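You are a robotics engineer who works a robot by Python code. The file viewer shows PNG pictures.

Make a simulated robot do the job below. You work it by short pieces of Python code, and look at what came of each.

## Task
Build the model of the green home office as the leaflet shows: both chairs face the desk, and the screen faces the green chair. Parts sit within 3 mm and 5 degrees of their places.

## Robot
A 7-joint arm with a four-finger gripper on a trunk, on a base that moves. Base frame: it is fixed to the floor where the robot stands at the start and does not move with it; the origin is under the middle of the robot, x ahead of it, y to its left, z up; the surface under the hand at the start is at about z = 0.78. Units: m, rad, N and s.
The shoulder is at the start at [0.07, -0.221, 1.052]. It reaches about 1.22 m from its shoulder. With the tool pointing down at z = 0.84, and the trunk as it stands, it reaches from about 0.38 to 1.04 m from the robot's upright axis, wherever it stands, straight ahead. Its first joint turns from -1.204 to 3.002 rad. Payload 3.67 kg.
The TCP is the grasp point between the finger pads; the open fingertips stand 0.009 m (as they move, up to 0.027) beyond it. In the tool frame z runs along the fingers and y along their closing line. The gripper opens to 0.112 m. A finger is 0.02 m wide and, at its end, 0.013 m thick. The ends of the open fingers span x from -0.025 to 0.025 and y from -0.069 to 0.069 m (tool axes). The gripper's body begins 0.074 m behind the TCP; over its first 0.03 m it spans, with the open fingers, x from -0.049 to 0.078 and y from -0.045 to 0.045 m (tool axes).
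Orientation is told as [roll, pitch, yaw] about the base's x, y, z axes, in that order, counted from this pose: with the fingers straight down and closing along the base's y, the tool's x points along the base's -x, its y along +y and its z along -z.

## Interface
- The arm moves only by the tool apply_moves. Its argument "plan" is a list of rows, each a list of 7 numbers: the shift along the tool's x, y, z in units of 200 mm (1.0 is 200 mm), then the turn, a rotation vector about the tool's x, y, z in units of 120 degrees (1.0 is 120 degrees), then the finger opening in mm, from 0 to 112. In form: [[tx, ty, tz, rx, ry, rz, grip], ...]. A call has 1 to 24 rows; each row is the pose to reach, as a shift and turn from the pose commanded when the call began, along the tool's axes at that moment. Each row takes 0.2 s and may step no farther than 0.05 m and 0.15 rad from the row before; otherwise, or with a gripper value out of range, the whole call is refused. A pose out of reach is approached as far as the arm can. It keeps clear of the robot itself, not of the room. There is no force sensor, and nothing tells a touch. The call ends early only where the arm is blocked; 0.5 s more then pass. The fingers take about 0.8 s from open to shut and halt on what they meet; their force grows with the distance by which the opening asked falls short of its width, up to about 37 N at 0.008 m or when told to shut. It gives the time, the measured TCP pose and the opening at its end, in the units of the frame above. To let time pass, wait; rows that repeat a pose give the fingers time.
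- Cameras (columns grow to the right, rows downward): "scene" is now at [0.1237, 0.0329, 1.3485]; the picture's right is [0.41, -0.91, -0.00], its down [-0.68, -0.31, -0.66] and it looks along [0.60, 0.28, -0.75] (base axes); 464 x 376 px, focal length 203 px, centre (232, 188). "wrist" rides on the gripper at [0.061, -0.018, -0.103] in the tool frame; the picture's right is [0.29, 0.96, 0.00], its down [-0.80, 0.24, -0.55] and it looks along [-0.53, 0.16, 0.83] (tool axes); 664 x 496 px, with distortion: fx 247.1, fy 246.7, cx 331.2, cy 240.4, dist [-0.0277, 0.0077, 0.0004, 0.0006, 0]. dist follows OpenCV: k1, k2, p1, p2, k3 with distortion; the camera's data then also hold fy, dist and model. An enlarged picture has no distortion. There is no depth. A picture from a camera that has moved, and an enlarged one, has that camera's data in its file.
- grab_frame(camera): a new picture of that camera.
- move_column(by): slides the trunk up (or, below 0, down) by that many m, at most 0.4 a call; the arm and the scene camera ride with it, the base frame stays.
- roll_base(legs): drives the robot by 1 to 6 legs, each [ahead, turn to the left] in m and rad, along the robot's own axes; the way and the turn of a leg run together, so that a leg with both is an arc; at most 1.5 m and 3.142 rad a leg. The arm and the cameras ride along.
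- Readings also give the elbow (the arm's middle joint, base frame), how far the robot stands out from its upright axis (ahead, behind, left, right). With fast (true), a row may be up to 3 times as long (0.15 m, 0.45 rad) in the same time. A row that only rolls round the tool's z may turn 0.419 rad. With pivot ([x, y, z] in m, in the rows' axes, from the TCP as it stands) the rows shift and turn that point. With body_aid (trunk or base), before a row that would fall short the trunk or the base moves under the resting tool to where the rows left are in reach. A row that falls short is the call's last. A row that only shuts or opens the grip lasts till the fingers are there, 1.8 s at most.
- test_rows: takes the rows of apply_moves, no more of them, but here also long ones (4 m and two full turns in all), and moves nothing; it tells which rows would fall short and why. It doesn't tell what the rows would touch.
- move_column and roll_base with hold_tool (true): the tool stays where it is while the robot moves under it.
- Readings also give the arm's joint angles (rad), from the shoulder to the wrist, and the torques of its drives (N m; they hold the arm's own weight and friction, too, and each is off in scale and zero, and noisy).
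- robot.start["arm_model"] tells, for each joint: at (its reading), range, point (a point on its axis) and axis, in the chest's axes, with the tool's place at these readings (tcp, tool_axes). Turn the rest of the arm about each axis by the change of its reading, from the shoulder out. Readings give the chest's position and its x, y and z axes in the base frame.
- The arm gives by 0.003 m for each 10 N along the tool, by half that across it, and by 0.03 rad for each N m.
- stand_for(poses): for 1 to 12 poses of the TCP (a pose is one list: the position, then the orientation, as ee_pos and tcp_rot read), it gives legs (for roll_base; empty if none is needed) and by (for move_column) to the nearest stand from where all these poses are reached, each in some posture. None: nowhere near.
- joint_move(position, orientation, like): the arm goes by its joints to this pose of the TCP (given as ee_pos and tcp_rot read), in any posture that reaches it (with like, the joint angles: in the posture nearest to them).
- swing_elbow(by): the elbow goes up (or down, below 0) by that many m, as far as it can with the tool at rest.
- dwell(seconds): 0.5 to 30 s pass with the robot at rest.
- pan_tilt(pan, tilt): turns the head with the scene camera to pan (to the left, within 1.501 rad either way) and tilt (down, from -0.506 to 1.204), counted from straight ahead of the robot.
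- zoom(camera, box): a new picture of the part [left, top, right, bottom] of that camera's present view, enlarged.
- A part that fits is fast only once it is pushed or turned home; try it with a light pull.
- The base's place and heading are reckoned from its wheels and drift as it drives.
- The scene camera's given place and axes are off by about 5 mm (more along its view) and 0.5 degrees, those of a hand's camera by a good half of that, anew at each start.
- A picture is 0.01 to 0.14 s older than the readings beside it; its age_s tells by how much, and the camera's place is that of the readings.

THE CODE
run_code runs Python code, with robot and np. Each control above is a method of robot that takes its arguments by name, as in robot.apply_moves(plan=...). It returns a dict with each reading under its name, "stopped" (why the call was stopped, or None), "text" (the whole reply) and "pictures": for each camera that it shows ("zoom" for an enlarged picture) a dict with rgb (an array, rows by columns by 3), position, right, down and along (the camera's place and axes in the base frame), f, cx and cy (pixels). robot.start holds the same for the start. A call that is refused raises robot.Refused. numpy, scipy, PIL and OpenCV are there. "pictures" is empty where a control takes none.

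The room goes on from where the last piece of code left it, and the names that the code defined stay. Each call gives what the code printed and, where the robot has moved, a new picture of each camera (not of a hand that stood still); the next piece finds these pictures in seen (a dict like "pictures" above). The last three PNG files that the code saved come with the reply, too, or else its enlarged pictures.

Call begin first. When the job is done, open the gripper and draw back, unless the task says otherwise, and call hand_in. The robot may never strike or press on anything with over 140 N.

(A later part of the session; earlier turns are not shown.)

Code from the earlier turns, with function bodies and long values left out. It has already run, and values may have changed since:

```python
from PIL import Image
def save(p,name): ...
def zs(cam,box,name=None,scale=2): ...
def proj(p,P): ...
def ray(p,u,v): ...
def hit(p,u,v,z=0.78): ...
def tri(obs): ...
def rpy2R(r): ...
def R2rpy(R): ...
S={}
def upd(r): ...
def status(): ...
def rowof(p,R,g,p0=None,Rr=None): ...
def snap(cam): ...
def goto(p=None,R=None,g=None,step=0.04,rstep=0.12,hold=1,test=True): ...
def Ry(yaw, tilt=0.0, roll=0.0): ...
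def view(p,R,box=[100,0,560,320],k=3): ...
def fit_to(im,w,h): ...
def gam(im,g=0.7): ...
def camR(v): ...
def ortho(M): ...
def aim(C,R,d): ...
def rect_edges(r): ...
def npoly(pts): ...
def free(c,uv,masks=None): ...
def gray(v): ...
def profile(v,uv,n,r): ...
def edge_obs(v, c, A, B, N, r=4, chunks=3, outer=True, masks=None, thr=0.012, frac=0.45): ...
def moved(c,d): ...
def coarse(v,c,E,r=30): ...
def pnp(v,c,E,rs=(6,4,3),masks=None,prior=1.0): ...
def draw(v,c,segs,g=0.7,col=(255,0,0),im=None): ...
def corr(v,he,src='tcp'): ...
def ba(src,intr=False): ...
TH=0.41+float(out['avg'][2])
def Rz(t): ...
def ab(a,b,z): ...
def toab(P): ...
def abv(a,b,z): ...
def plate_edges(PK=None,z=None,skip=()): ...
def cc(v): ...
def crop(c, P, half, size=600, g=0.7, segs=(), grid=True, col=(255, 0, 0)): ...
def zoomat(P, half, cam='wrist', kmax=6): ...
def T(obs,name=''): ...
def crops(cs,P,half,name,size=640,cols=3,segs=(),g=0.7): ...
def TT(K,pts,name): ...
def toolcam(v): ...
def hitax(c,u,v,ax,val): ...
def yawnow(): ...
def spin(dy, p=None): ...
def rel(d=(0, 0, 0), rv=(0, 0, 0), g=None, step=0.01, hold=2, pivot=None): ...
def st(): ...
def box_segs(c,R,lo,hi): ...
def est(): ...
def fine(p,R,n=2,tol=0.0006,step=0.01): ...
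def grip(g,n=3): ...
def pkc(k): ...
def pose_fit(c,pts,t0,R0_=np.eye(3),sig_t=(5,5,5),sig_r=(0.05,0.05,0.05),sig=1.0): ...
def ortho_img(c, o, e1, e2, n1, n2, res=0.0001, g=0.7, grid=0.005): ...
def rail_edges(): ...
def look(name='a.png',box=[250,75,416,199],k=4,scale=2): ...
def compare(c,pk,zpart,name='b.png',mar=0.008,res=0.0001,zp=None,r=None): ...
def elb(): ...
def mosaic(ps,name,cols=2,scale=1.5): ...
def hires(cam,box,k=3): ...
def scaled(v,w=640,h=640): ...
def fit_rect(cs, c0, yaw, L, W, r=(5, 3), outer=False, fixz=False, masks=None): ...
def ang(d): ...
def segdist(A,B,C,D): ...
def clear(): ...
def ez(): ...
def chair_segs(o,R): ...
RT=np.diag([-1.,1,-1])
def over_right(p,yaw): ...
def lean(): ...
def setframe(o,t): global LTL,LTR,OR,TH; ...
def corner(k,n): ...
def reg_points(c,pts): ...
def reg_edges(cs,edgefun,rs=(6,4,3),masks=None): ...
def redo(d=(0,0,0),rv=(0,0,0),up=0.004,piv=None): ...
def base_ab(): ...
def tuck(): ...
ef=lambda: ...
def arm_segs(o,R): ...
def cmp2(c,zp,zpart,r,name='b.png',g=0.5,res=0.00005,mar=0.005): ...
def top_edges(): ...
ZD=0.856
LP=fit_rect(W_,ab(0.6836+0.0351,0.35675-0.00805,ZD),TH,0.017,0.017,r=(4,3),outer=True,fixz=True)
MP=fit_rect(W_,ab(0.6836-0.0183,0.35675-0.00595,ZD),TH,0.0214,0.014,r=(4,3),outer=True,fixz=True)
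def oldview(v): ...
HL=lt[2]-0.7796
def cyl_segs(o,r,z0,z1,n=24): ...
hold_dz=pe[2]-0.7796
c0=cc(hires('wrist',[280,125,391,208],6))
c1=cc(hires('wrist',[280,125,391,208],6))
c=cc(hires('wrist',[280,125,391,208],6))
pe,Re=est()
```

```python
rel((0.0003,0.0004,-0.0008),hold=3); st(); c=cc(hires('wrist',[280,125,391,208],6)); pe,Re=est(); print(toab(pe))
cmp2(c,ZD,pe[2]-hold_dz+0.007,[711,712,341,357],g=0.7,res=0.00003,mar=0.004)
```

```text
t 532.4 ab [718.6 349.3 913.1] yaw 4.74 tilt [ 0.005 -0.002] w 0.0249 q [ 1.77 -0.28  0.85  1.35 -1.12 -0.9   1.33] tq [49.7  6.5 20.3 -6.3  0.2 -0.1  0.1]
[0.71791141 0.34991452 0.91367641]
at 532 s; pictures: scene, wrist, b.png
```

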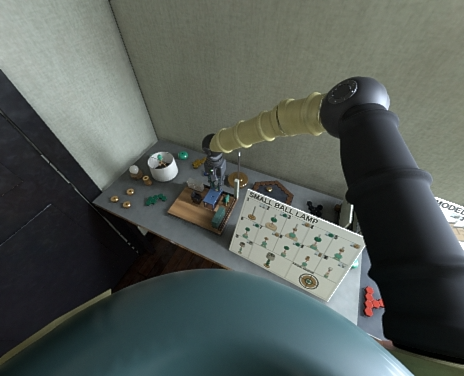

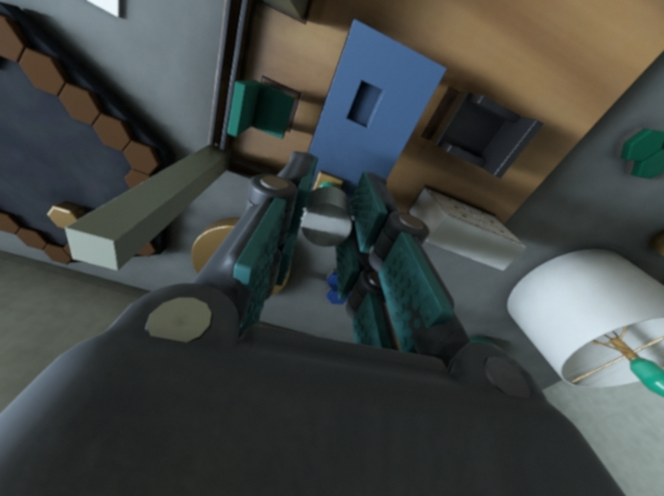

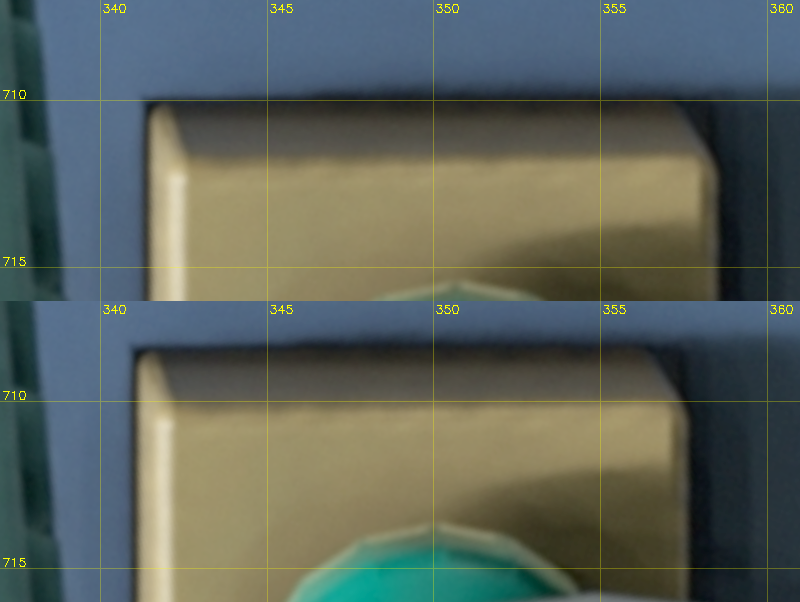

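```python
rel((0.0001,0.0002,-0.0025),step=0.001,hold=2); st(); c0=cc(hires('wrist',[280,125,391,208],6)); print(ez())
rel((0,0,-0.0025),step=0.001,hold=2); st(); c1=cc(hires('wrist',[280,125,391,208],6)); print(ez())
mosaic([gam(c0['rgb'])[220:420,180:440],gam(c1['rgb'])[220:420,180:440]],'a.png',2,3)
```

```text
t 533.5 ab [718.6 349.5 911.4] yaw 4.74 tilt [ 0.005 -0.002] w 0.0249 q [ 1.77 -0.28  0.85  1.34 -1.12 -0.9   1.32] tq [49.4  5.6 20.1 -6.   0.1 -0.1  0.1]
[718.5 349.8 911.8]
t 534.6 ab [719.2 350.5 910.2] yaw 4.68 tilt [ 0.004 -0.005] w 0.0249 q [ 1.77 -0.29  0.85  1.34 -1.12 -0.9   1.32] tq [48.   4.7 19.2 -5.8  0.1  0.   0.2]
[718.5 350.3 910.5]
at 535 s; pictures: scene, wrist, a.png
```

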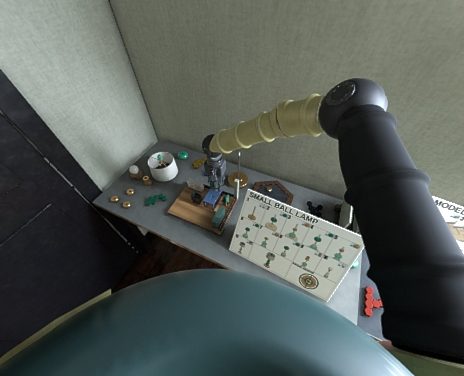

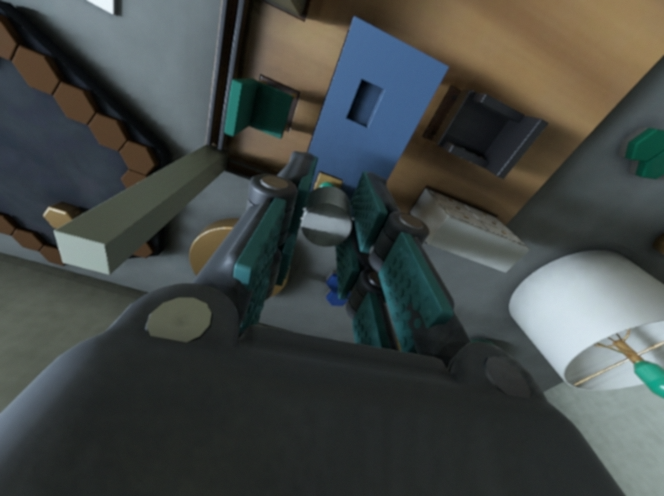

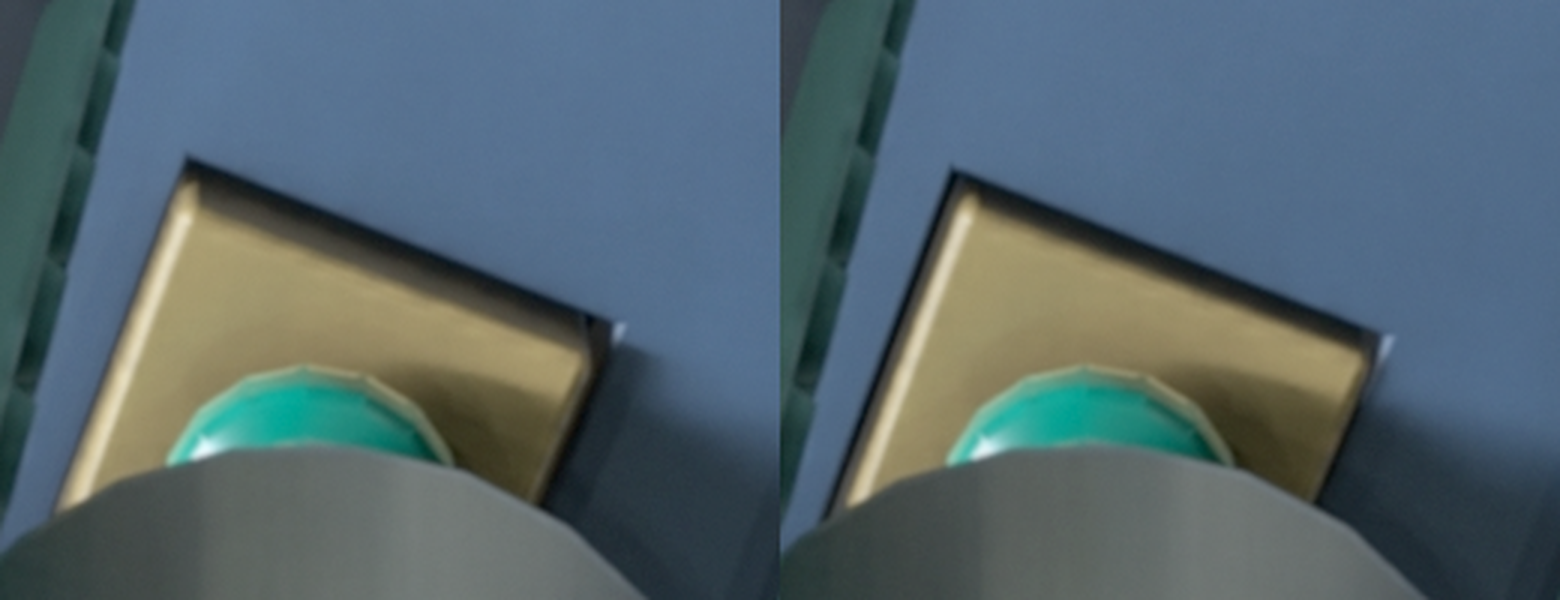

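```python
rel((0,0,-0.001),hold=2); print(ez()); rel((0,0,0.0012),hold=1)
grip(30); grip(40); rel((0,0,0.045),step=0.012,hold=0); goto(ab(0.68,0.37,1.02),Ry(0),g=80,hold=3); st(); print(clear())
cLp=np.r_[LP[:2],0.8505]
c=cc(zoomat(cLp+[0,0,0.02],0.05)); Image.fromarray(draw(c,c,box_segs(cLp,Rz(TH),(-.008,-.008,0.0055),(.008,.008,.0055))+cyl_segs(cLp,0.0129,HL,HL))).save('a.png')
goto(ab(0.66,0.36,1.17)); goto(ab(0.6,-0.1,1.18)); upd(robot.swing_elbow(by=0.2)); goto(ab(0.60,-0.44,1.14)); print(clear(),lean())
M0=ab(0.655,-0.445,0.80); MV=[]
for a,b,z,yaw in [(0.60,-0.445,0.94,0),(0.63,-0.47,0.95,1.57),(0.64,-0.42,0.95,-1.57)]:
    if yaw<0: goto(None,Ry(0))
    goto(ab(a,b,z),Ry(yaw),hold=3); st(); print(clear()); MV.append(cc(zoomat(M0,0.035)))
K=crops(MV,M0,0.035,'b.png',g=0.9)
```

```text
[718.5 350.4 909.8]
t 540.5 ab [ 680.1  371.3 1018. ] yaw 0.04 tilt [ 0.002 -0.004] w 0.0796 q [ 1.93 -0.27  0.96  1.46 -1.05 -0.96  1.46] tq [46.4 12.9 20.9 -6.8  0.2 -0.1  0. ]
('elbow', array([ 0.601, -0.026,  1.503]), 'forearm-leaflet', np.float64(0.257), 'hand-leaflet', np.float64(0.193))
('elbow', array([ 0.323, -0.467,  1.756]), 'forearm-leaflet', np.float64(0.364), 'hand-leaflet', np.float64(0.215)) ('lean(a,b)', array([-0.0001, -0.0009]), 'chest', array([0.0639, 0.0198, 1.3458]))
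t 552.7 ab [ 601.8 -446.9  941. ] yaw -0.01 tilt [ 0.001 -0.002] w 0.0796 q [ 2.33  0.49 -0.27  2.11 -0.82 -0.16  0.28] tq [ 37.8 -25.2   4.4  -3.8   0.1  -0.2   0.1]
('elbow', array([ 0.496, -0.448,  1.632]), 'forearm-leaflet', np.float64(0.233), 'hand-leaflet', np.float64(0.207))
t 556.2 ab [ 630.1 -471.9  948.5] yaw 89.6 tilt [-0.008 -0.001] w 0.0796 q [ 2.4   0.82 -0.08  2.03 -1.29 -0.53 -0.98] tq [ 34.6 -36.   14.   -3.7   0.   -0.    0.2]
('elbow', array([ 0.406, -0.579,  1.582]), 'forearm-leaflet', np.float64(0.261), 'hand-leaflet', np.float64(0.234))
t 563.1 ab [ 639.9 -421.1  949.1] yaw -90.31 tilt [-0.003 -0.001] w 0.0796 q [ 2.29  0.34 -0.26  2.07 -0.08 -0.17  1.24] tq [ 41.5 -19.4   2.6  -4.4   0.   -0.    0. ]
('elbow', array([ 0.531, -0.378,  1.64 ]), 'forearm-leaflet', np.float64(0.218), 'hand-leaflet', np.float64(0.185))
at 563 s; pictures: scene, wrist, a.png, b.png
```

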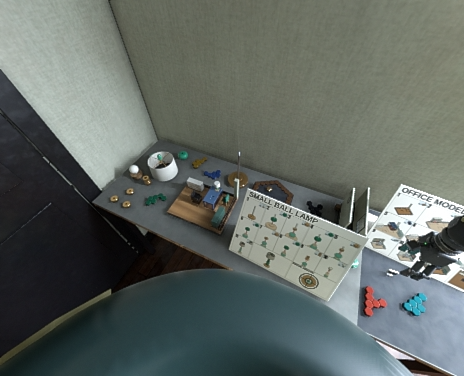

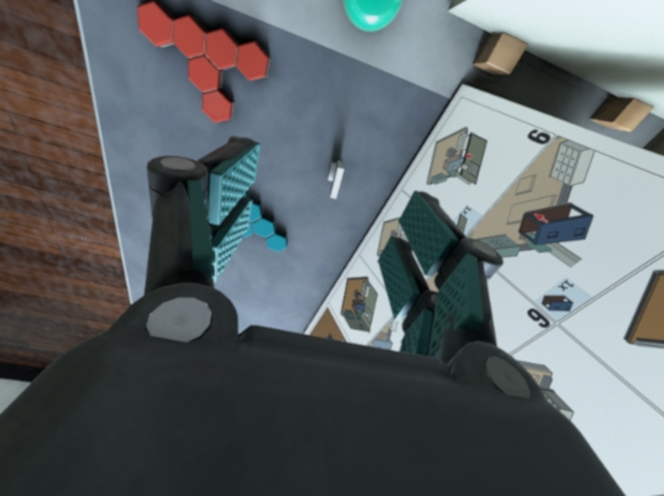

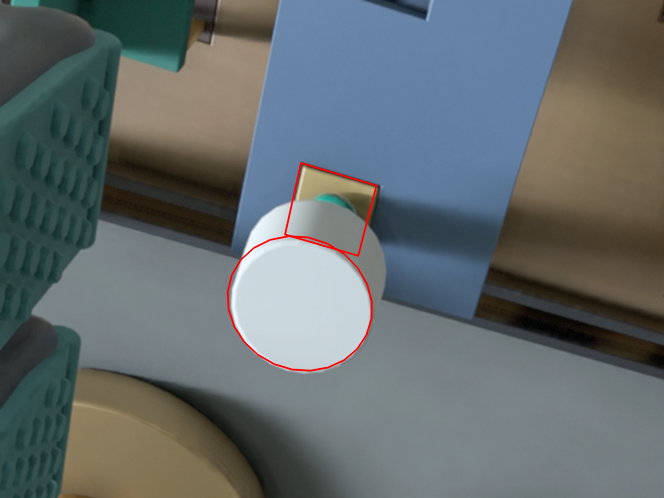

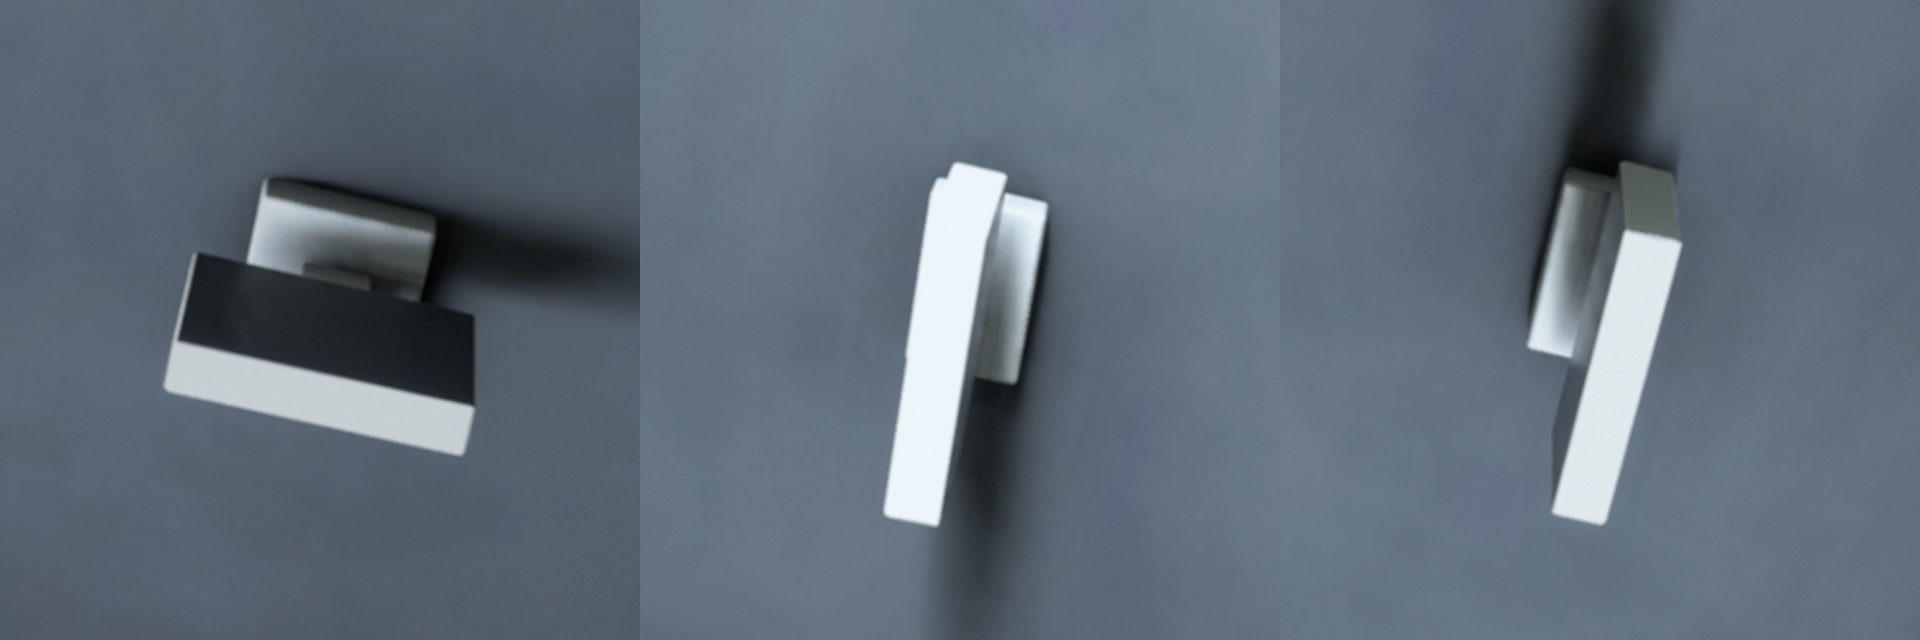

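```python
mq={}
for n,pts in dict(fr=[(177,341),(345,243),(272,513)],fl=[(475,407),(299,527),(344,231)],br=[(163,390),None,(326,525)],bl=[(463,456),(244,516),(402,241)],sfr=[(196,253),(367,173)],sfl=[(475,316),None,(340,161)],pfr=[(264,195),(406,219),(247,347)],pfl=[(435,235),(377,384),(287,182)]).items(): mq[n]=TT(K,pts,n)
yM=ang(mq['fl']+mq['bl']-mq['fr']-mq['br']); cM=(mq['fl']+mq['bl']+mq['fr']+mq['br'])/4; HM=cM[2]-0.7796; cM[2]=0.7796; RM=Rz(yM); print(np.degrees(yM-TH),toab(cM),HM)
for n,q in mq.items(): print(n,(RM.T@(q-cM)*1e3).round(1))
```

```text
fr [ 653.6 -459.9  818.4] [0.7 0.2 0.7]
fl [ 651.8 -428.9  818.3] [0.7 0.  0.7]
br [ 659.8 -460.1  817.3] [0.6 0.6]
bl [ 657.7 -428.3  818. ] [0.6 0.  0.7]
sfr [ 653.9 -459.9  794.1] [0.2 0.2]
sfl [ 651.9 -428.7  795.8] [0.6 0.6]
pfr [ 648.8 -454.4  787.2] [0.7 0.1 0.8]
pfl [ 647.7 -434.9  787.2] [0.7 0.2 0.8]
93.56458842810795 [ 0.65571576 -0.44428192  0.7796    ] 0.03838214128377204
fr [-15.4   3.1  38.8]
fl [15.6  3.  38.7]
br [-16.   -3.1  37.7]
bl [15.8 -3.  38.4]
sfr [-15.5   2.8  14.5]
sfl [15.8  2.8 16.2]
pfr [-9.7  7.6  7.6]
pfl [9.9 7.5 7.6]
at 563 s; pictures: none, as the robot has not moved
```

```python
print('leaflet corner',toab(hit(seen['wrist'],463,86,0.785)))
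def mon_segs(o,R): return box_segs(o,R,(-.0157,-.003,.015),(.0157,.003,.0384))+box_segs(o,R,(-.01,-.0055,0),(.01,.0075,.006))
psi=yM-TH; gp=cM+RM@[0.012,0,HM-0.017+0.0265]
goto(None,Ry(0)); goto(gp+[0,0,0.11],Ry(psi),g=24); goto(gp+[0,0,0.035],Ry(psi),step=0.02,hold=3); st(); print(clear())
c=cc(hires('wrist',[280,100,391,183],6)); Image.fromarray(draw(c,c,mon_segs(cM,RM),g=1)).resize((1328,992),Image.LANCZOS).save('a.png')
```

```text
leaflet corner [ 0.74211778 -0.329502    0.785     ]
t 570.9 ab [ 655.7 -431.   864.9] yaw 93.44 tilt [-0.002  0.002] w 0.0244 q [ 2.14  0.72  0.04  1.95 -1.39 -0.4  -0.86] tq [ 40.  -23.5  11.7  -2.9   0.2  -0.2   0.1]
('elbow', array([ 0.49 , -0.541,  1.525]), 'forearm-leaflet', np.float64(0.201), 'hand-leaflet', np.float64(0.199))
at 571 s; pictures: scene, wrist, a.png
```

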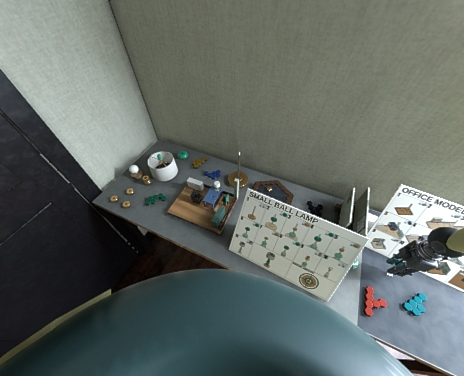

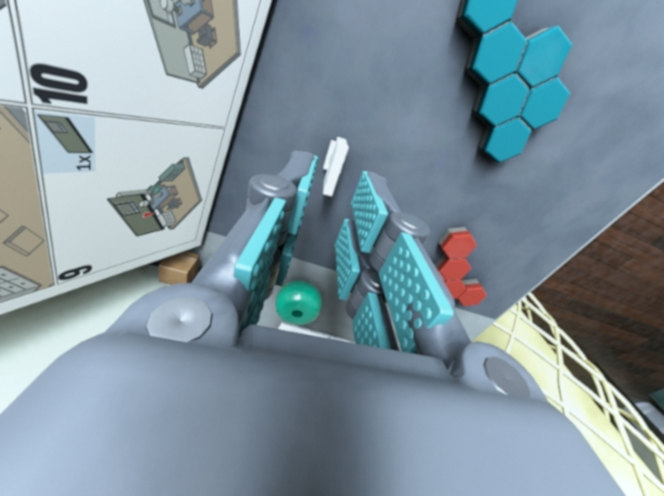

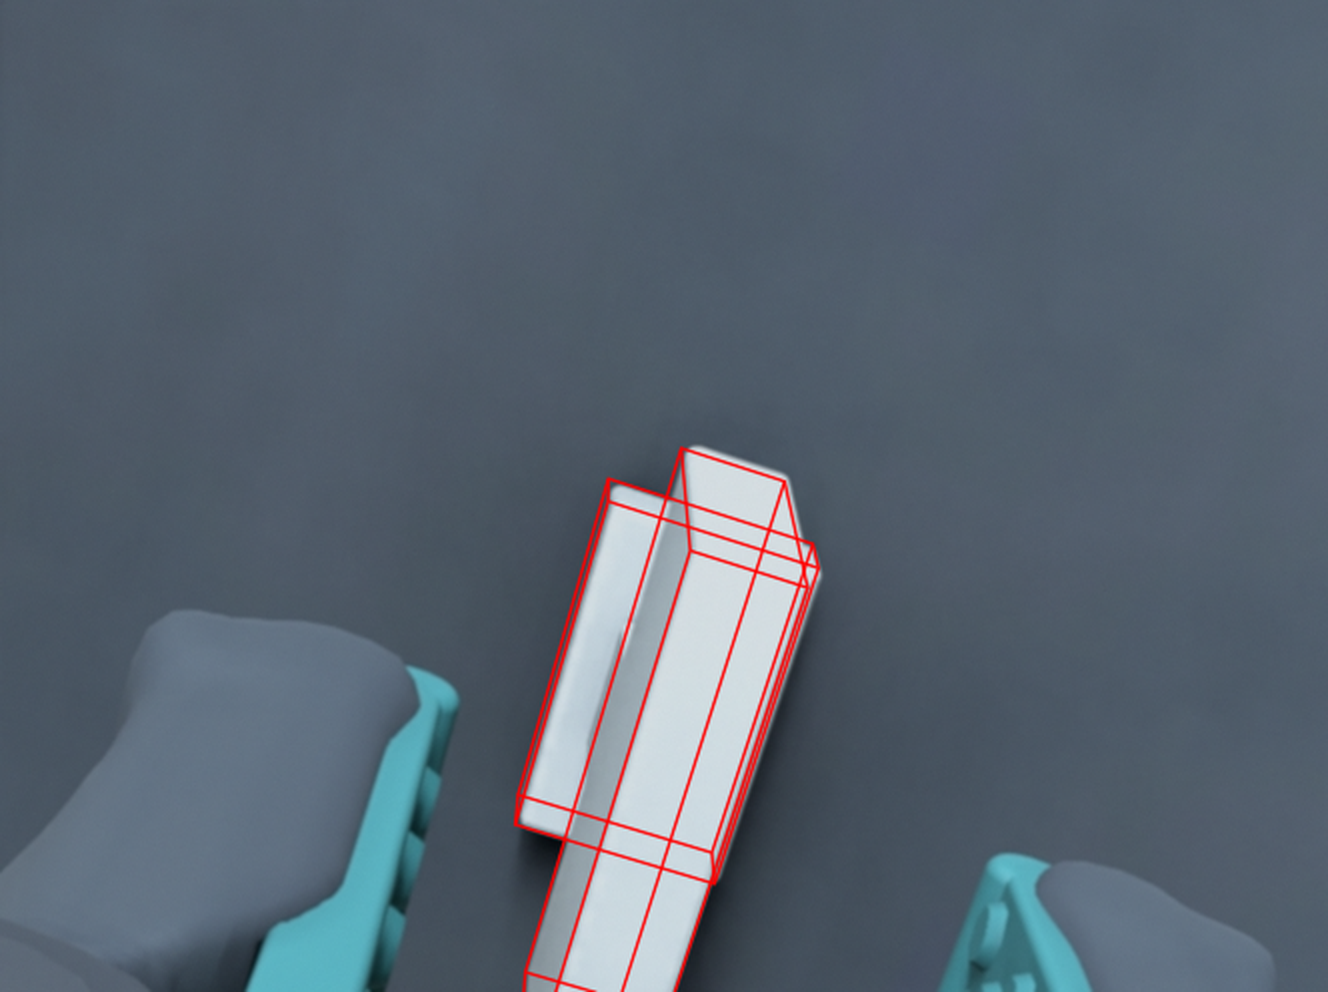

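```python
fine(gp,Ry(psi),n=3,step=0.008); grip(13); grip(9); grip(0,4); st()
pe,Re=est(); hold_dz=pe[2]-0.7796; print(hold_dz,(Re.T@(cM-pe)*1e3).round(1))
c0=cc(hires('wrist',[280,110,391,193],6))
rel((0,0,0.02),step=0.007,hold=0); goto(S['p']+Rz(TH)@[-0.02,0,0.06],step=0.025,hold=2); st()
c1=cc(hires('wrist',[280,110,391,193],6)); tc=toolcam(c1)
sg=mon_segs(np.array([0.012,0,hold_dz]),RT)
mosaic([draw(toolcam(c0),toolcam(c0),sg,g=1),draw(tc,tc,sg,g=1)],'a.png',2,1.4)
```

```text
fine err mm [-0.3 -0.2 -0. ] rot [-0.0015 -0.0001 -0.0056]
t 577.2 ab [ 656.1 -431.   827.8] yaw 93.32 tilt [-0.002 -0.002] w 0.006 q [ 2.05  0.7   0.05  1.9  -1.42 -0.36 -0.83] tq [ 40.3 -19.5  11.   -2.6   0.2  -0.1   0.1]
0.048759041866414665 [13.   1.1 48.7]
t 579.8 ab [ 635.6 -431.4  906.5] yaw 93.26 tilt [-0.001 -0.002] w 0.006 q [ 2.26  0.74 -0.02  2.03 -1.38 -0.43 -0.88] tq [ 37.  -28.   11.9  -3.    0.   -0.1   0.2]
at 580 s; pictures: scene, wrist, a.png
```

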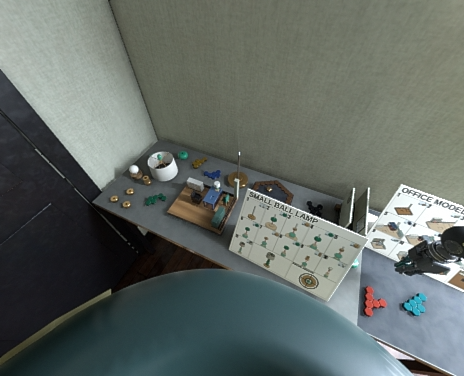

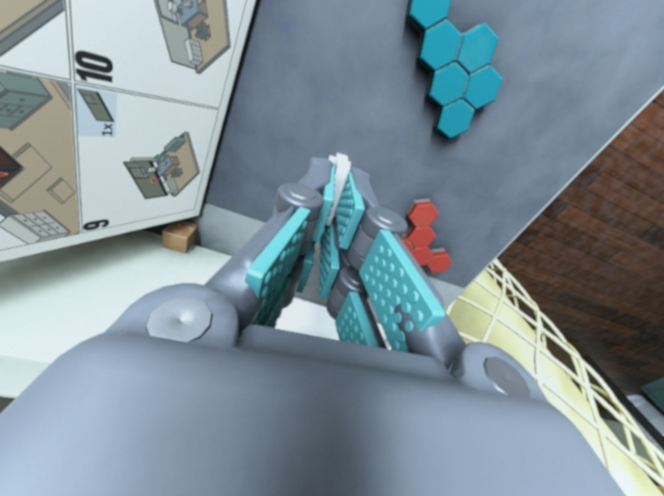

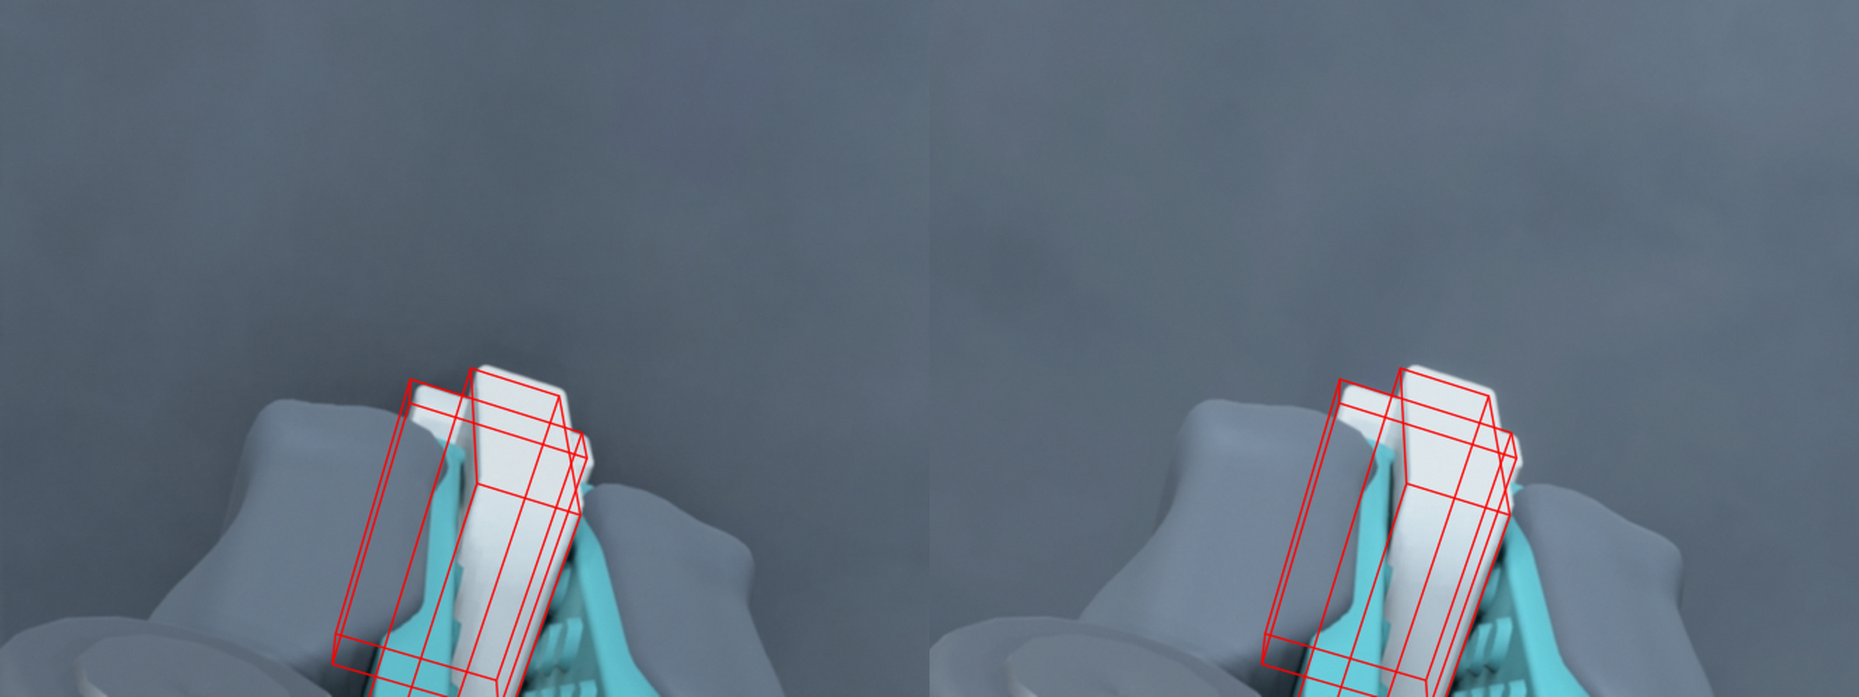

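```python
RMf=Ry(np.pi); tgt=np.r_[MP[:2],ZD+hold_dz+0.003]+Rz(TH)@[-0.012,0.0015,0]
goto(ab(0.60,-0.44,1.18)); goto(ab(0.62,-0.1,1.2),Ry(np.pi/2)); print(clear())
goto(np.r_[tgt[:2],1.18],Ry(np.pi-0.3)); print(clear()); goto(np.r_[tgt[:2],1.0],RMf,hold=2); st(); upd(robot.swing_elbow(by=0.1)); print(clear())
goto(tgt+[0,0,0.015],RMf,step=0.02,hold=2); fine(tgt,RMf,step=0.004,n=2); st(); print(clear())
c=cc(hires('wrist',[280,110,391,193],6)); pe,Re=est(); print(toab(pe))
cmp2(c,ZD,pe[2]-hold_dz,[672,677,344,358],g=0.7,res=0.00003,mar=0.004)
```

```text
('elbow', array([ 0.398, -0.352,  1.772]), 'forearm-leaflet', np.float64(0.366), 'hand-leaflet', np.float64(0.145))
('elbow', array([ 0.552, -0.064,  1.626]), 'forearm-leaflet', np.float64(0.38), 'hand-leaflet', np.float64(0.206))
t 591.0 ab [651.5 353.5 999.8] yaw 179.79 tilt [ 0.    -0.005] w 0.006 q [ 1.97 -0.28  0.91  1.55 -1.03 -0.87 -1.64] tq [45.  13.7 19.5 -7.1  0.1 -0.1  0.1]
('elbow', array([0.562, 0.019, 1.557]), 'forearm-leaflet', np.float64(0.235), 'hand-leaflet', np.float64(0.17))
fine err mm [1.1 1.3 0.2] rot [ 0.0014  0.0006 -0.0015]
t 595.5 ab [654.5 353.3 908.2] yaw 179.9 tilt [ 0.002 -0.001] w 0.006 q [ 1.77 -0.27  0.9   1.48 -1.24 -0.89 -1.56] tq [47.4  5.2 21.7 -5.1 -0.  -0.1  0.2]
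('elbow', array([ 0.622, -0.028,  1.422]), 'forearm-leaflet', np.float64(0.16), 'hand-leaflet', np.float64(0.17))
[0.65484623 0.35374938 0.90794202]
at 596 s; pictures: scene, wrist, b.png
```

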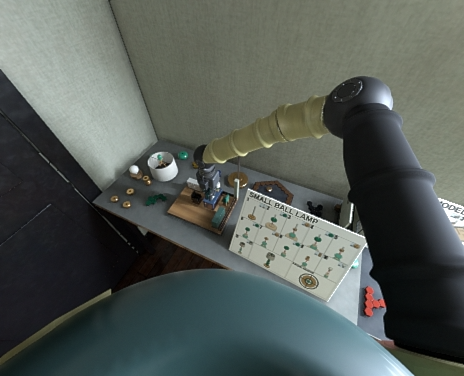

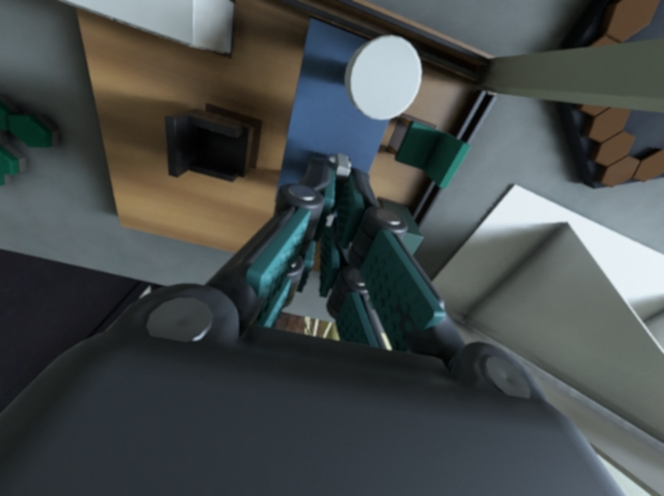

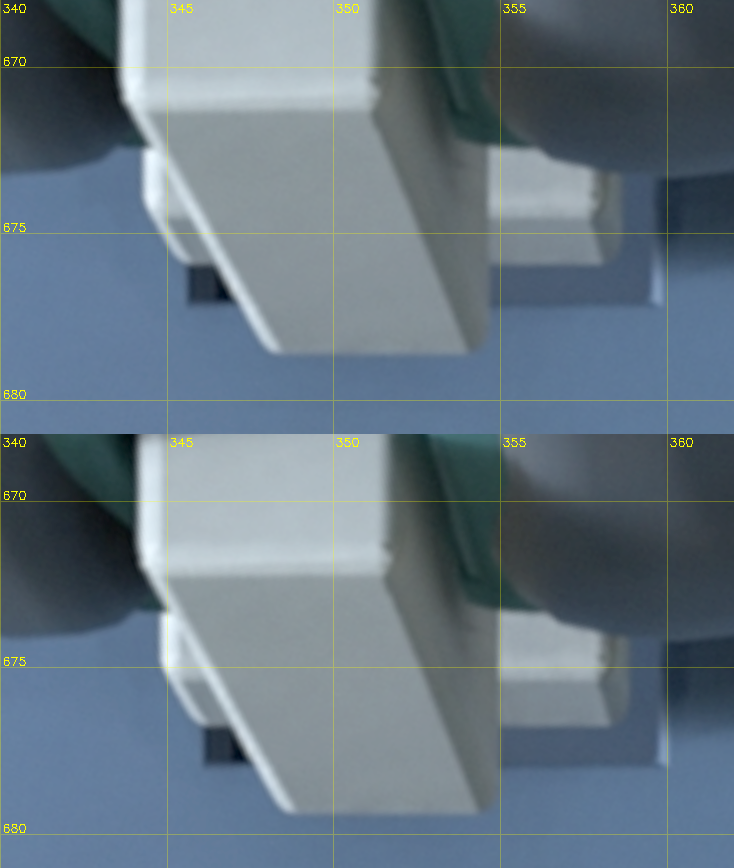

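```python
rel((-0.0001,0.0004,-0.0025),step=0.001,hold=3); st()
c=cc(hires('wrist',[280,110,391,193],6)); pe,Re=est(); print(toab(pe))
cmp2(c,ZD,pe[2]-hold_dz,[675,676,344,358],g=0.7,res=0.00003,mar=0.004)
```

```text
t 596.8 ab [655.  351.9 907.1] yaw 179.9 tilt [ 0.001 -0.001] w 0.006 q [ 1.77 -0.27  0.9   1.48 -1.24 -0.88 -1.56] tq [47.1  5.4 21.5 -4.7  0.1 -0.1  0.1]
[0.65470993 0.35255069 0.9072559 ]
at 597 s; pictures: scene, wrist, b.png
```

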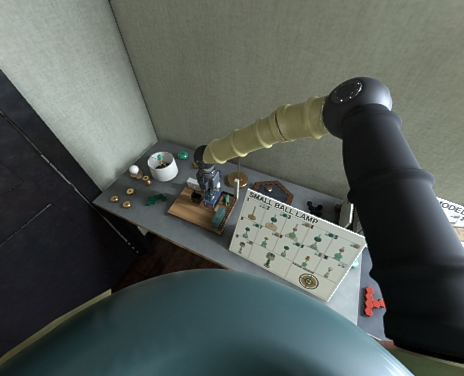

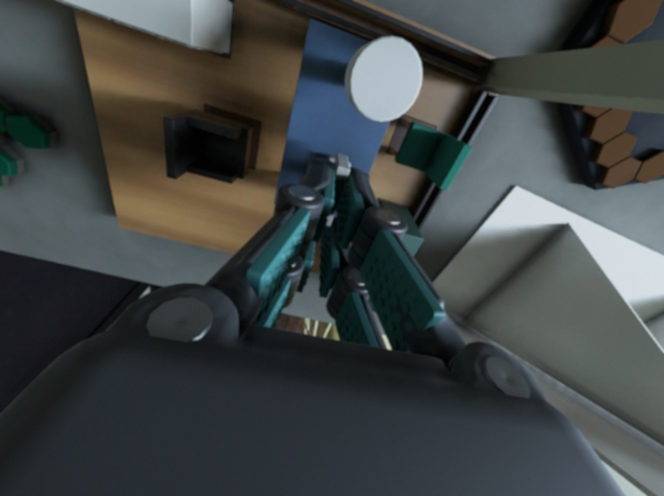

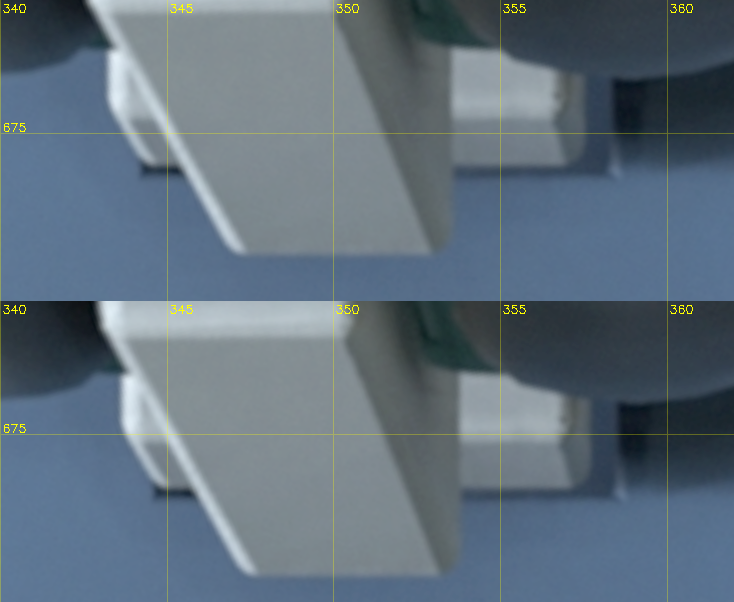

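```python
rel((-0.0005,0.0002,-0.001),step=0.001,hold=3); st()
c=cc(hires('wrist',[280,110,391,193],6)); pe,Re=est(); print(toab(pe))
cmp2(c,ZD,pe[2]-hold_dz,[675,676,344,358],g=0.7,res=0.00003,mar=0.004)
```

```text
t 597.9 ab [654.4 352.3 904.6] yaw 179.9 tilt [ 0.001 -0.001] w 0.006 q [ 1.77 -0.27  0.9   1.48 -1.24 -0.88 -1.56] tq [46.8  5.5 21.7 -5.2  0.1 -0.1  0.2]
[0.65369365 0.35291049 0.90488663]
at 598 s; pictures: scene, wrist, b.png
```

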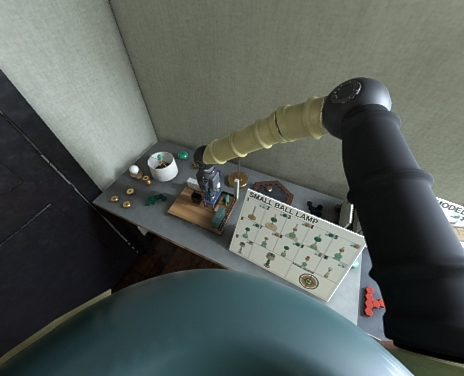

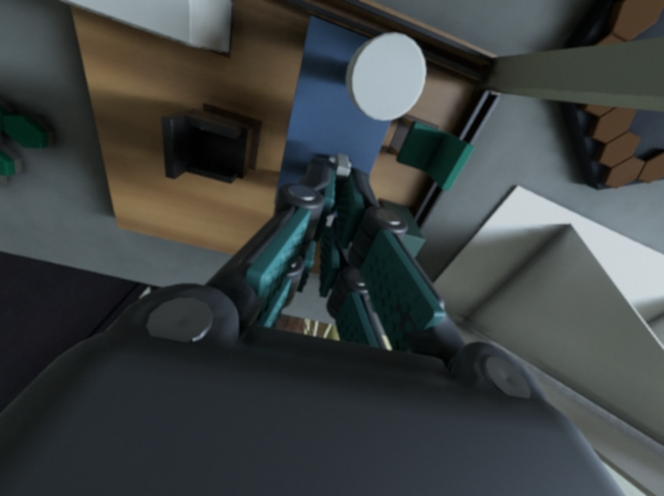

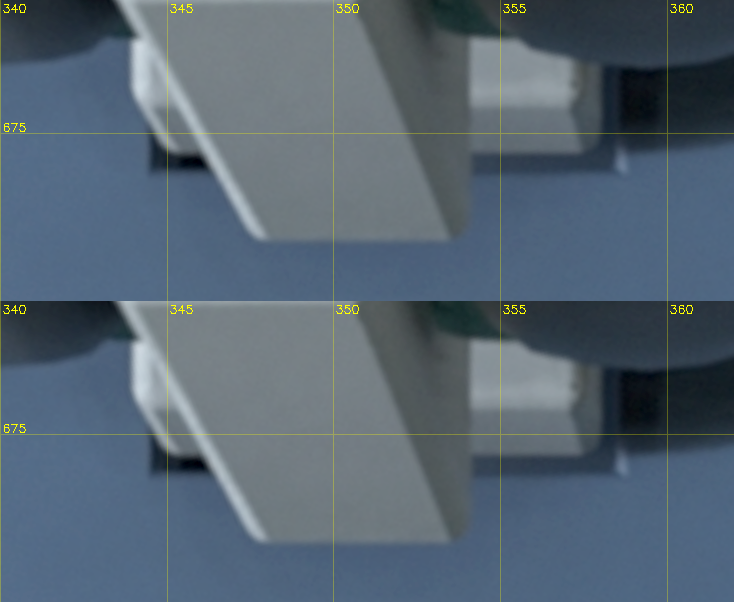

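```python
rel((0,0.0001,-0.003),step=0.001,hold=2); st(); c0=cc(hires('wrist',[280,110,391,193],6)); print(ez(),'target',850.4+hold_dz*1e3)
mosaic([gam(c0['rgb'])[220:420,240:500]],'a.png',1,3)
```

```text
t 599.2 ab [654.4 352.9 903. ] yaw -179.98 tilt [-0.001  0.002] w 0.006 q [ 1.76 -0.28  0.89  1.48 -1.25 -0.88 -1.56] tq [45.7  5.9 20.  -4.6 -0.   0.1  0.2]
[653.7 353.8 902.6] target 899.1590418664147
at 599 s; pictures: scene, wrist, a.png
```

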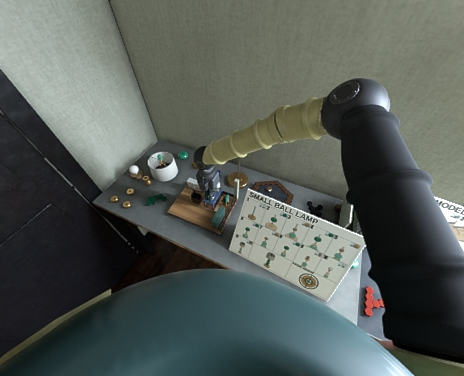

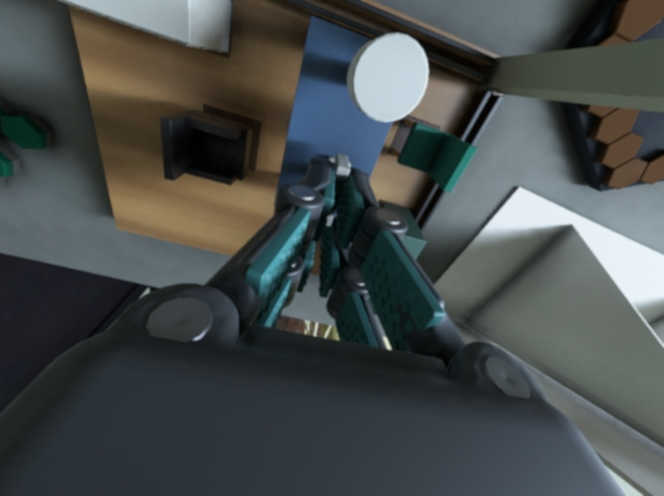

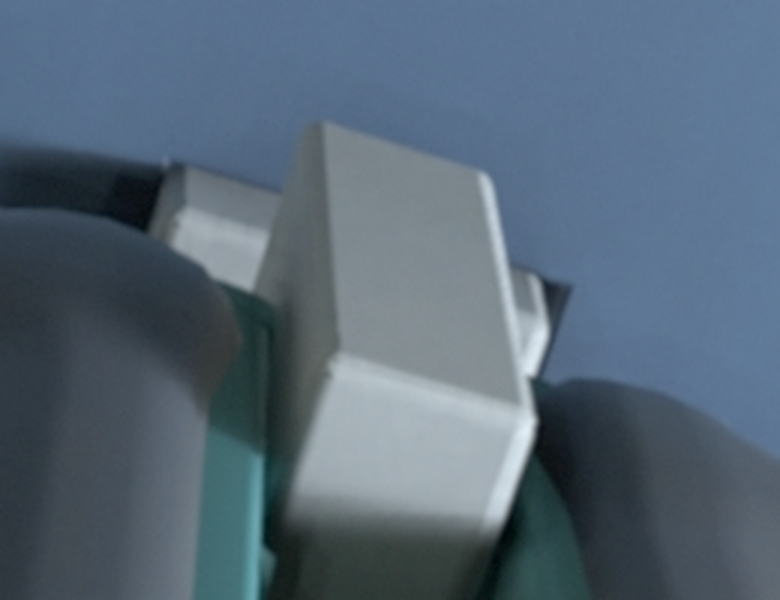

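```python
rel((0,-0.0004,0),hold=2); st(); print(ez()); c0=cc(hires('wrist',[280,110,391,193],6))
rel((0,0,-0.002),step=0.001,hold=2); st(); c1=cc(hires('wrist',[280,110,391,193],6)); print(ez(),'target',850.4+hold_dz*1e3)
mosaic([gam(c0['rgb'])[220:420,240:500],gam(c1['rgb'])[220:420,240:500]],'a.png',2,3)
```

```text
t 599.9 ab [654.1 351.1 901.3] yaw -179.98 tilt [0.001 0.002] w 0.006 q [ 1.76 -0.28  0.89  1.48 -1.25 -0.88 -1.56] tq [47.   6.1 21.7 -5.   0.3 -0.2  0.1]
[654.3 352.2 901.8]
t 601.1 ab [653.6 351.4 899.7] yaw -179.98 tilt [0.001 0.002] w 0.006 q [ 1.76 -0.28  0.89  1.48 -1.25 -0.88 -1.56] tq [46.7  5.9 21.3 -5.4  0.1 -0.1  0.1]
[653.4 352.1 899.5] target 899.1590418664147
at 601 s; pictures: scene, wrist, a.png
```

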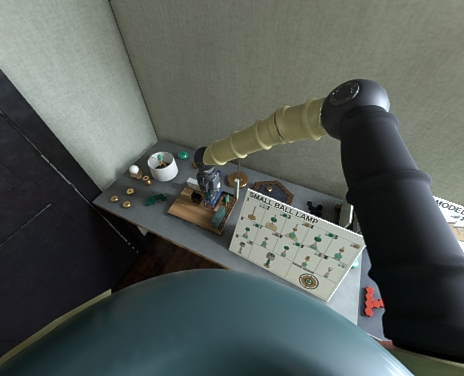

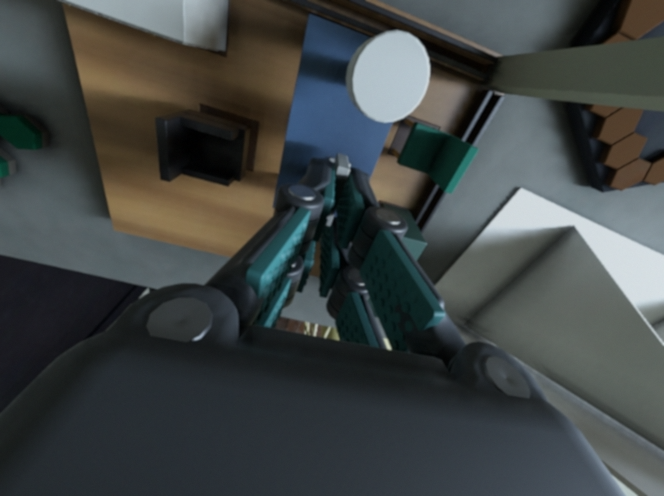

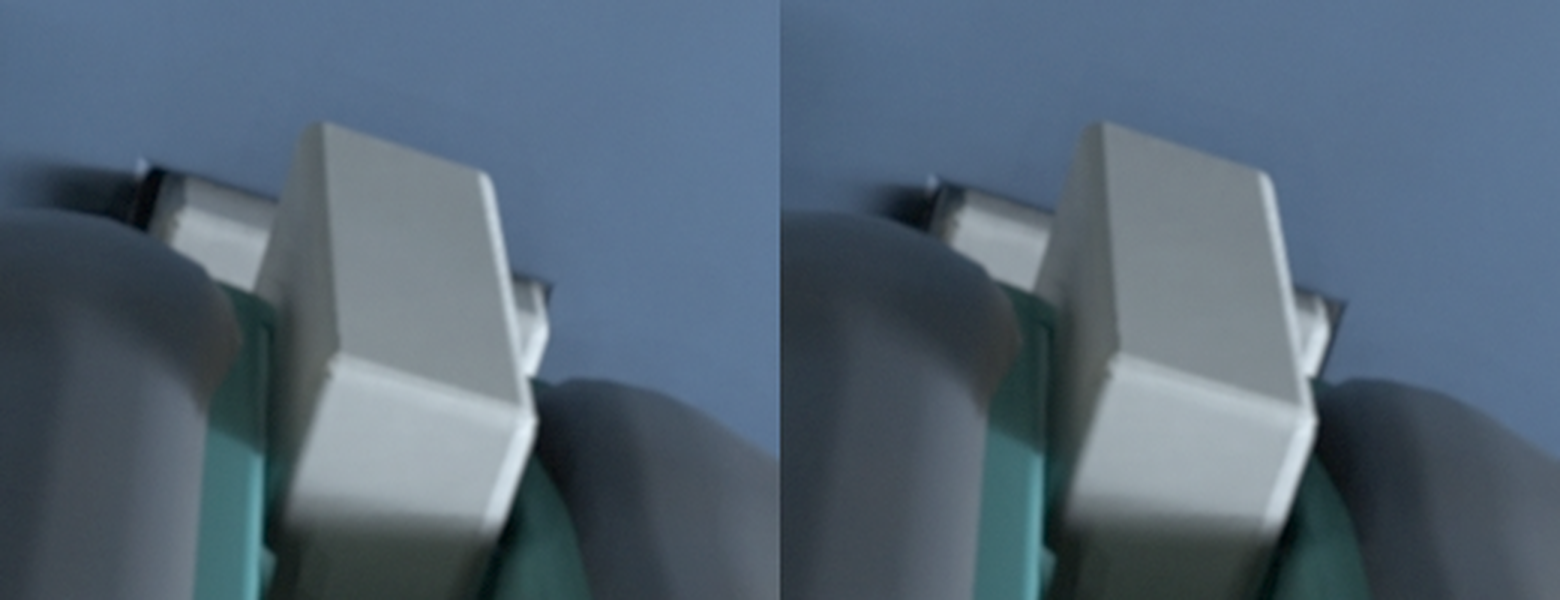

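```python
rel((0,0,-0.002),step=0.001,hold=2); st(); print(ez()); rel((0,0,0.001),hold=1)
grip(20); rel((0,0,0.04),step=0.012,hold=0); goto(ab(0.66,0.40,1.01),g=90,hold=2); goto(None,Ry(np.pi/2),hold=3); st(); print(clear())
cMp=np.r_[MP[:2],0.8504]+Rz(TH)@[0,0.001,0]
c=cc(zoomat(cMp+[0,0,0.02],0.05)); Image.fromarray(draw(c,c,mon_segs(cMp,Rz(TH+np.pi)))).save('a.png')
goto(ab(0.66,0.36,1.17),Ry(0.8),g=112); goto(ab(0.75,-0.1,1.18),Ry(0)); upd(robot.swing_elbow(by=0.2)); goto(ab(0.80,-0.15,1.12),hold=3); st(); print(clear(),lean())
WV=[cc(hires('wrist',[110,0,560,330],3))]; save(dict(rgb=gam(WV[0]['rgb'],0.8)),'b.png')
upd(robot.pan_tilt(pan=-0.25,tilt=0.8))
```

```text
t 602.2 ab [654.6 352.5 899.8] yaw 179.9 tilt [0.001 0.   ] w 0.006 q [ 1.76 -0.28  0.89  1.47 -1.25 -0.88 -1.56] tq [46.2  5.7 20.3 -4.6  0.  -0.1  0.2]
[654.1 352.9 899.4]
t 610.0 ab [ 658.8  399.3 1011.1] yaw 89.94 tilt [-0.004 -0.004] w 0.0895 q [ 1.9  -0.31  0.98  1.43 -1.07 -0.98 -0.07] tq [45.6 12.  20.7 -6.6  0.1  0.   0.1]
('elbow', array([ 0.6  , -0.008,  1.485]), 'forearm-leaflet', np.float64(0.261), 'hand-leaflet', np.float64(0.216))
t 618.9 ab [ 799.8 -151.2 1122.5] yaw 0.27 tilt [ 0.004 -0.001] w 0.1115 q [ 2.43  0.07  0.14  1.84 -0.26 -0.61  0.28] tq [45.6 -3.4  5.4 -9.1  0.1 -0.   0.2]
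('elbow', array([ 0.503, -0.227,  1.715]), 'forearm-leaflet', np.float64(0.347), 'hand-leaflet', np.float64(0.204)) ('lean(a,b)', array([ 0.    , -0.0002]), 'chest', array([0.0635, 0.0215, 1.3459]))
at 620 s; pictures: scene, wrist, a.png, b.png
```

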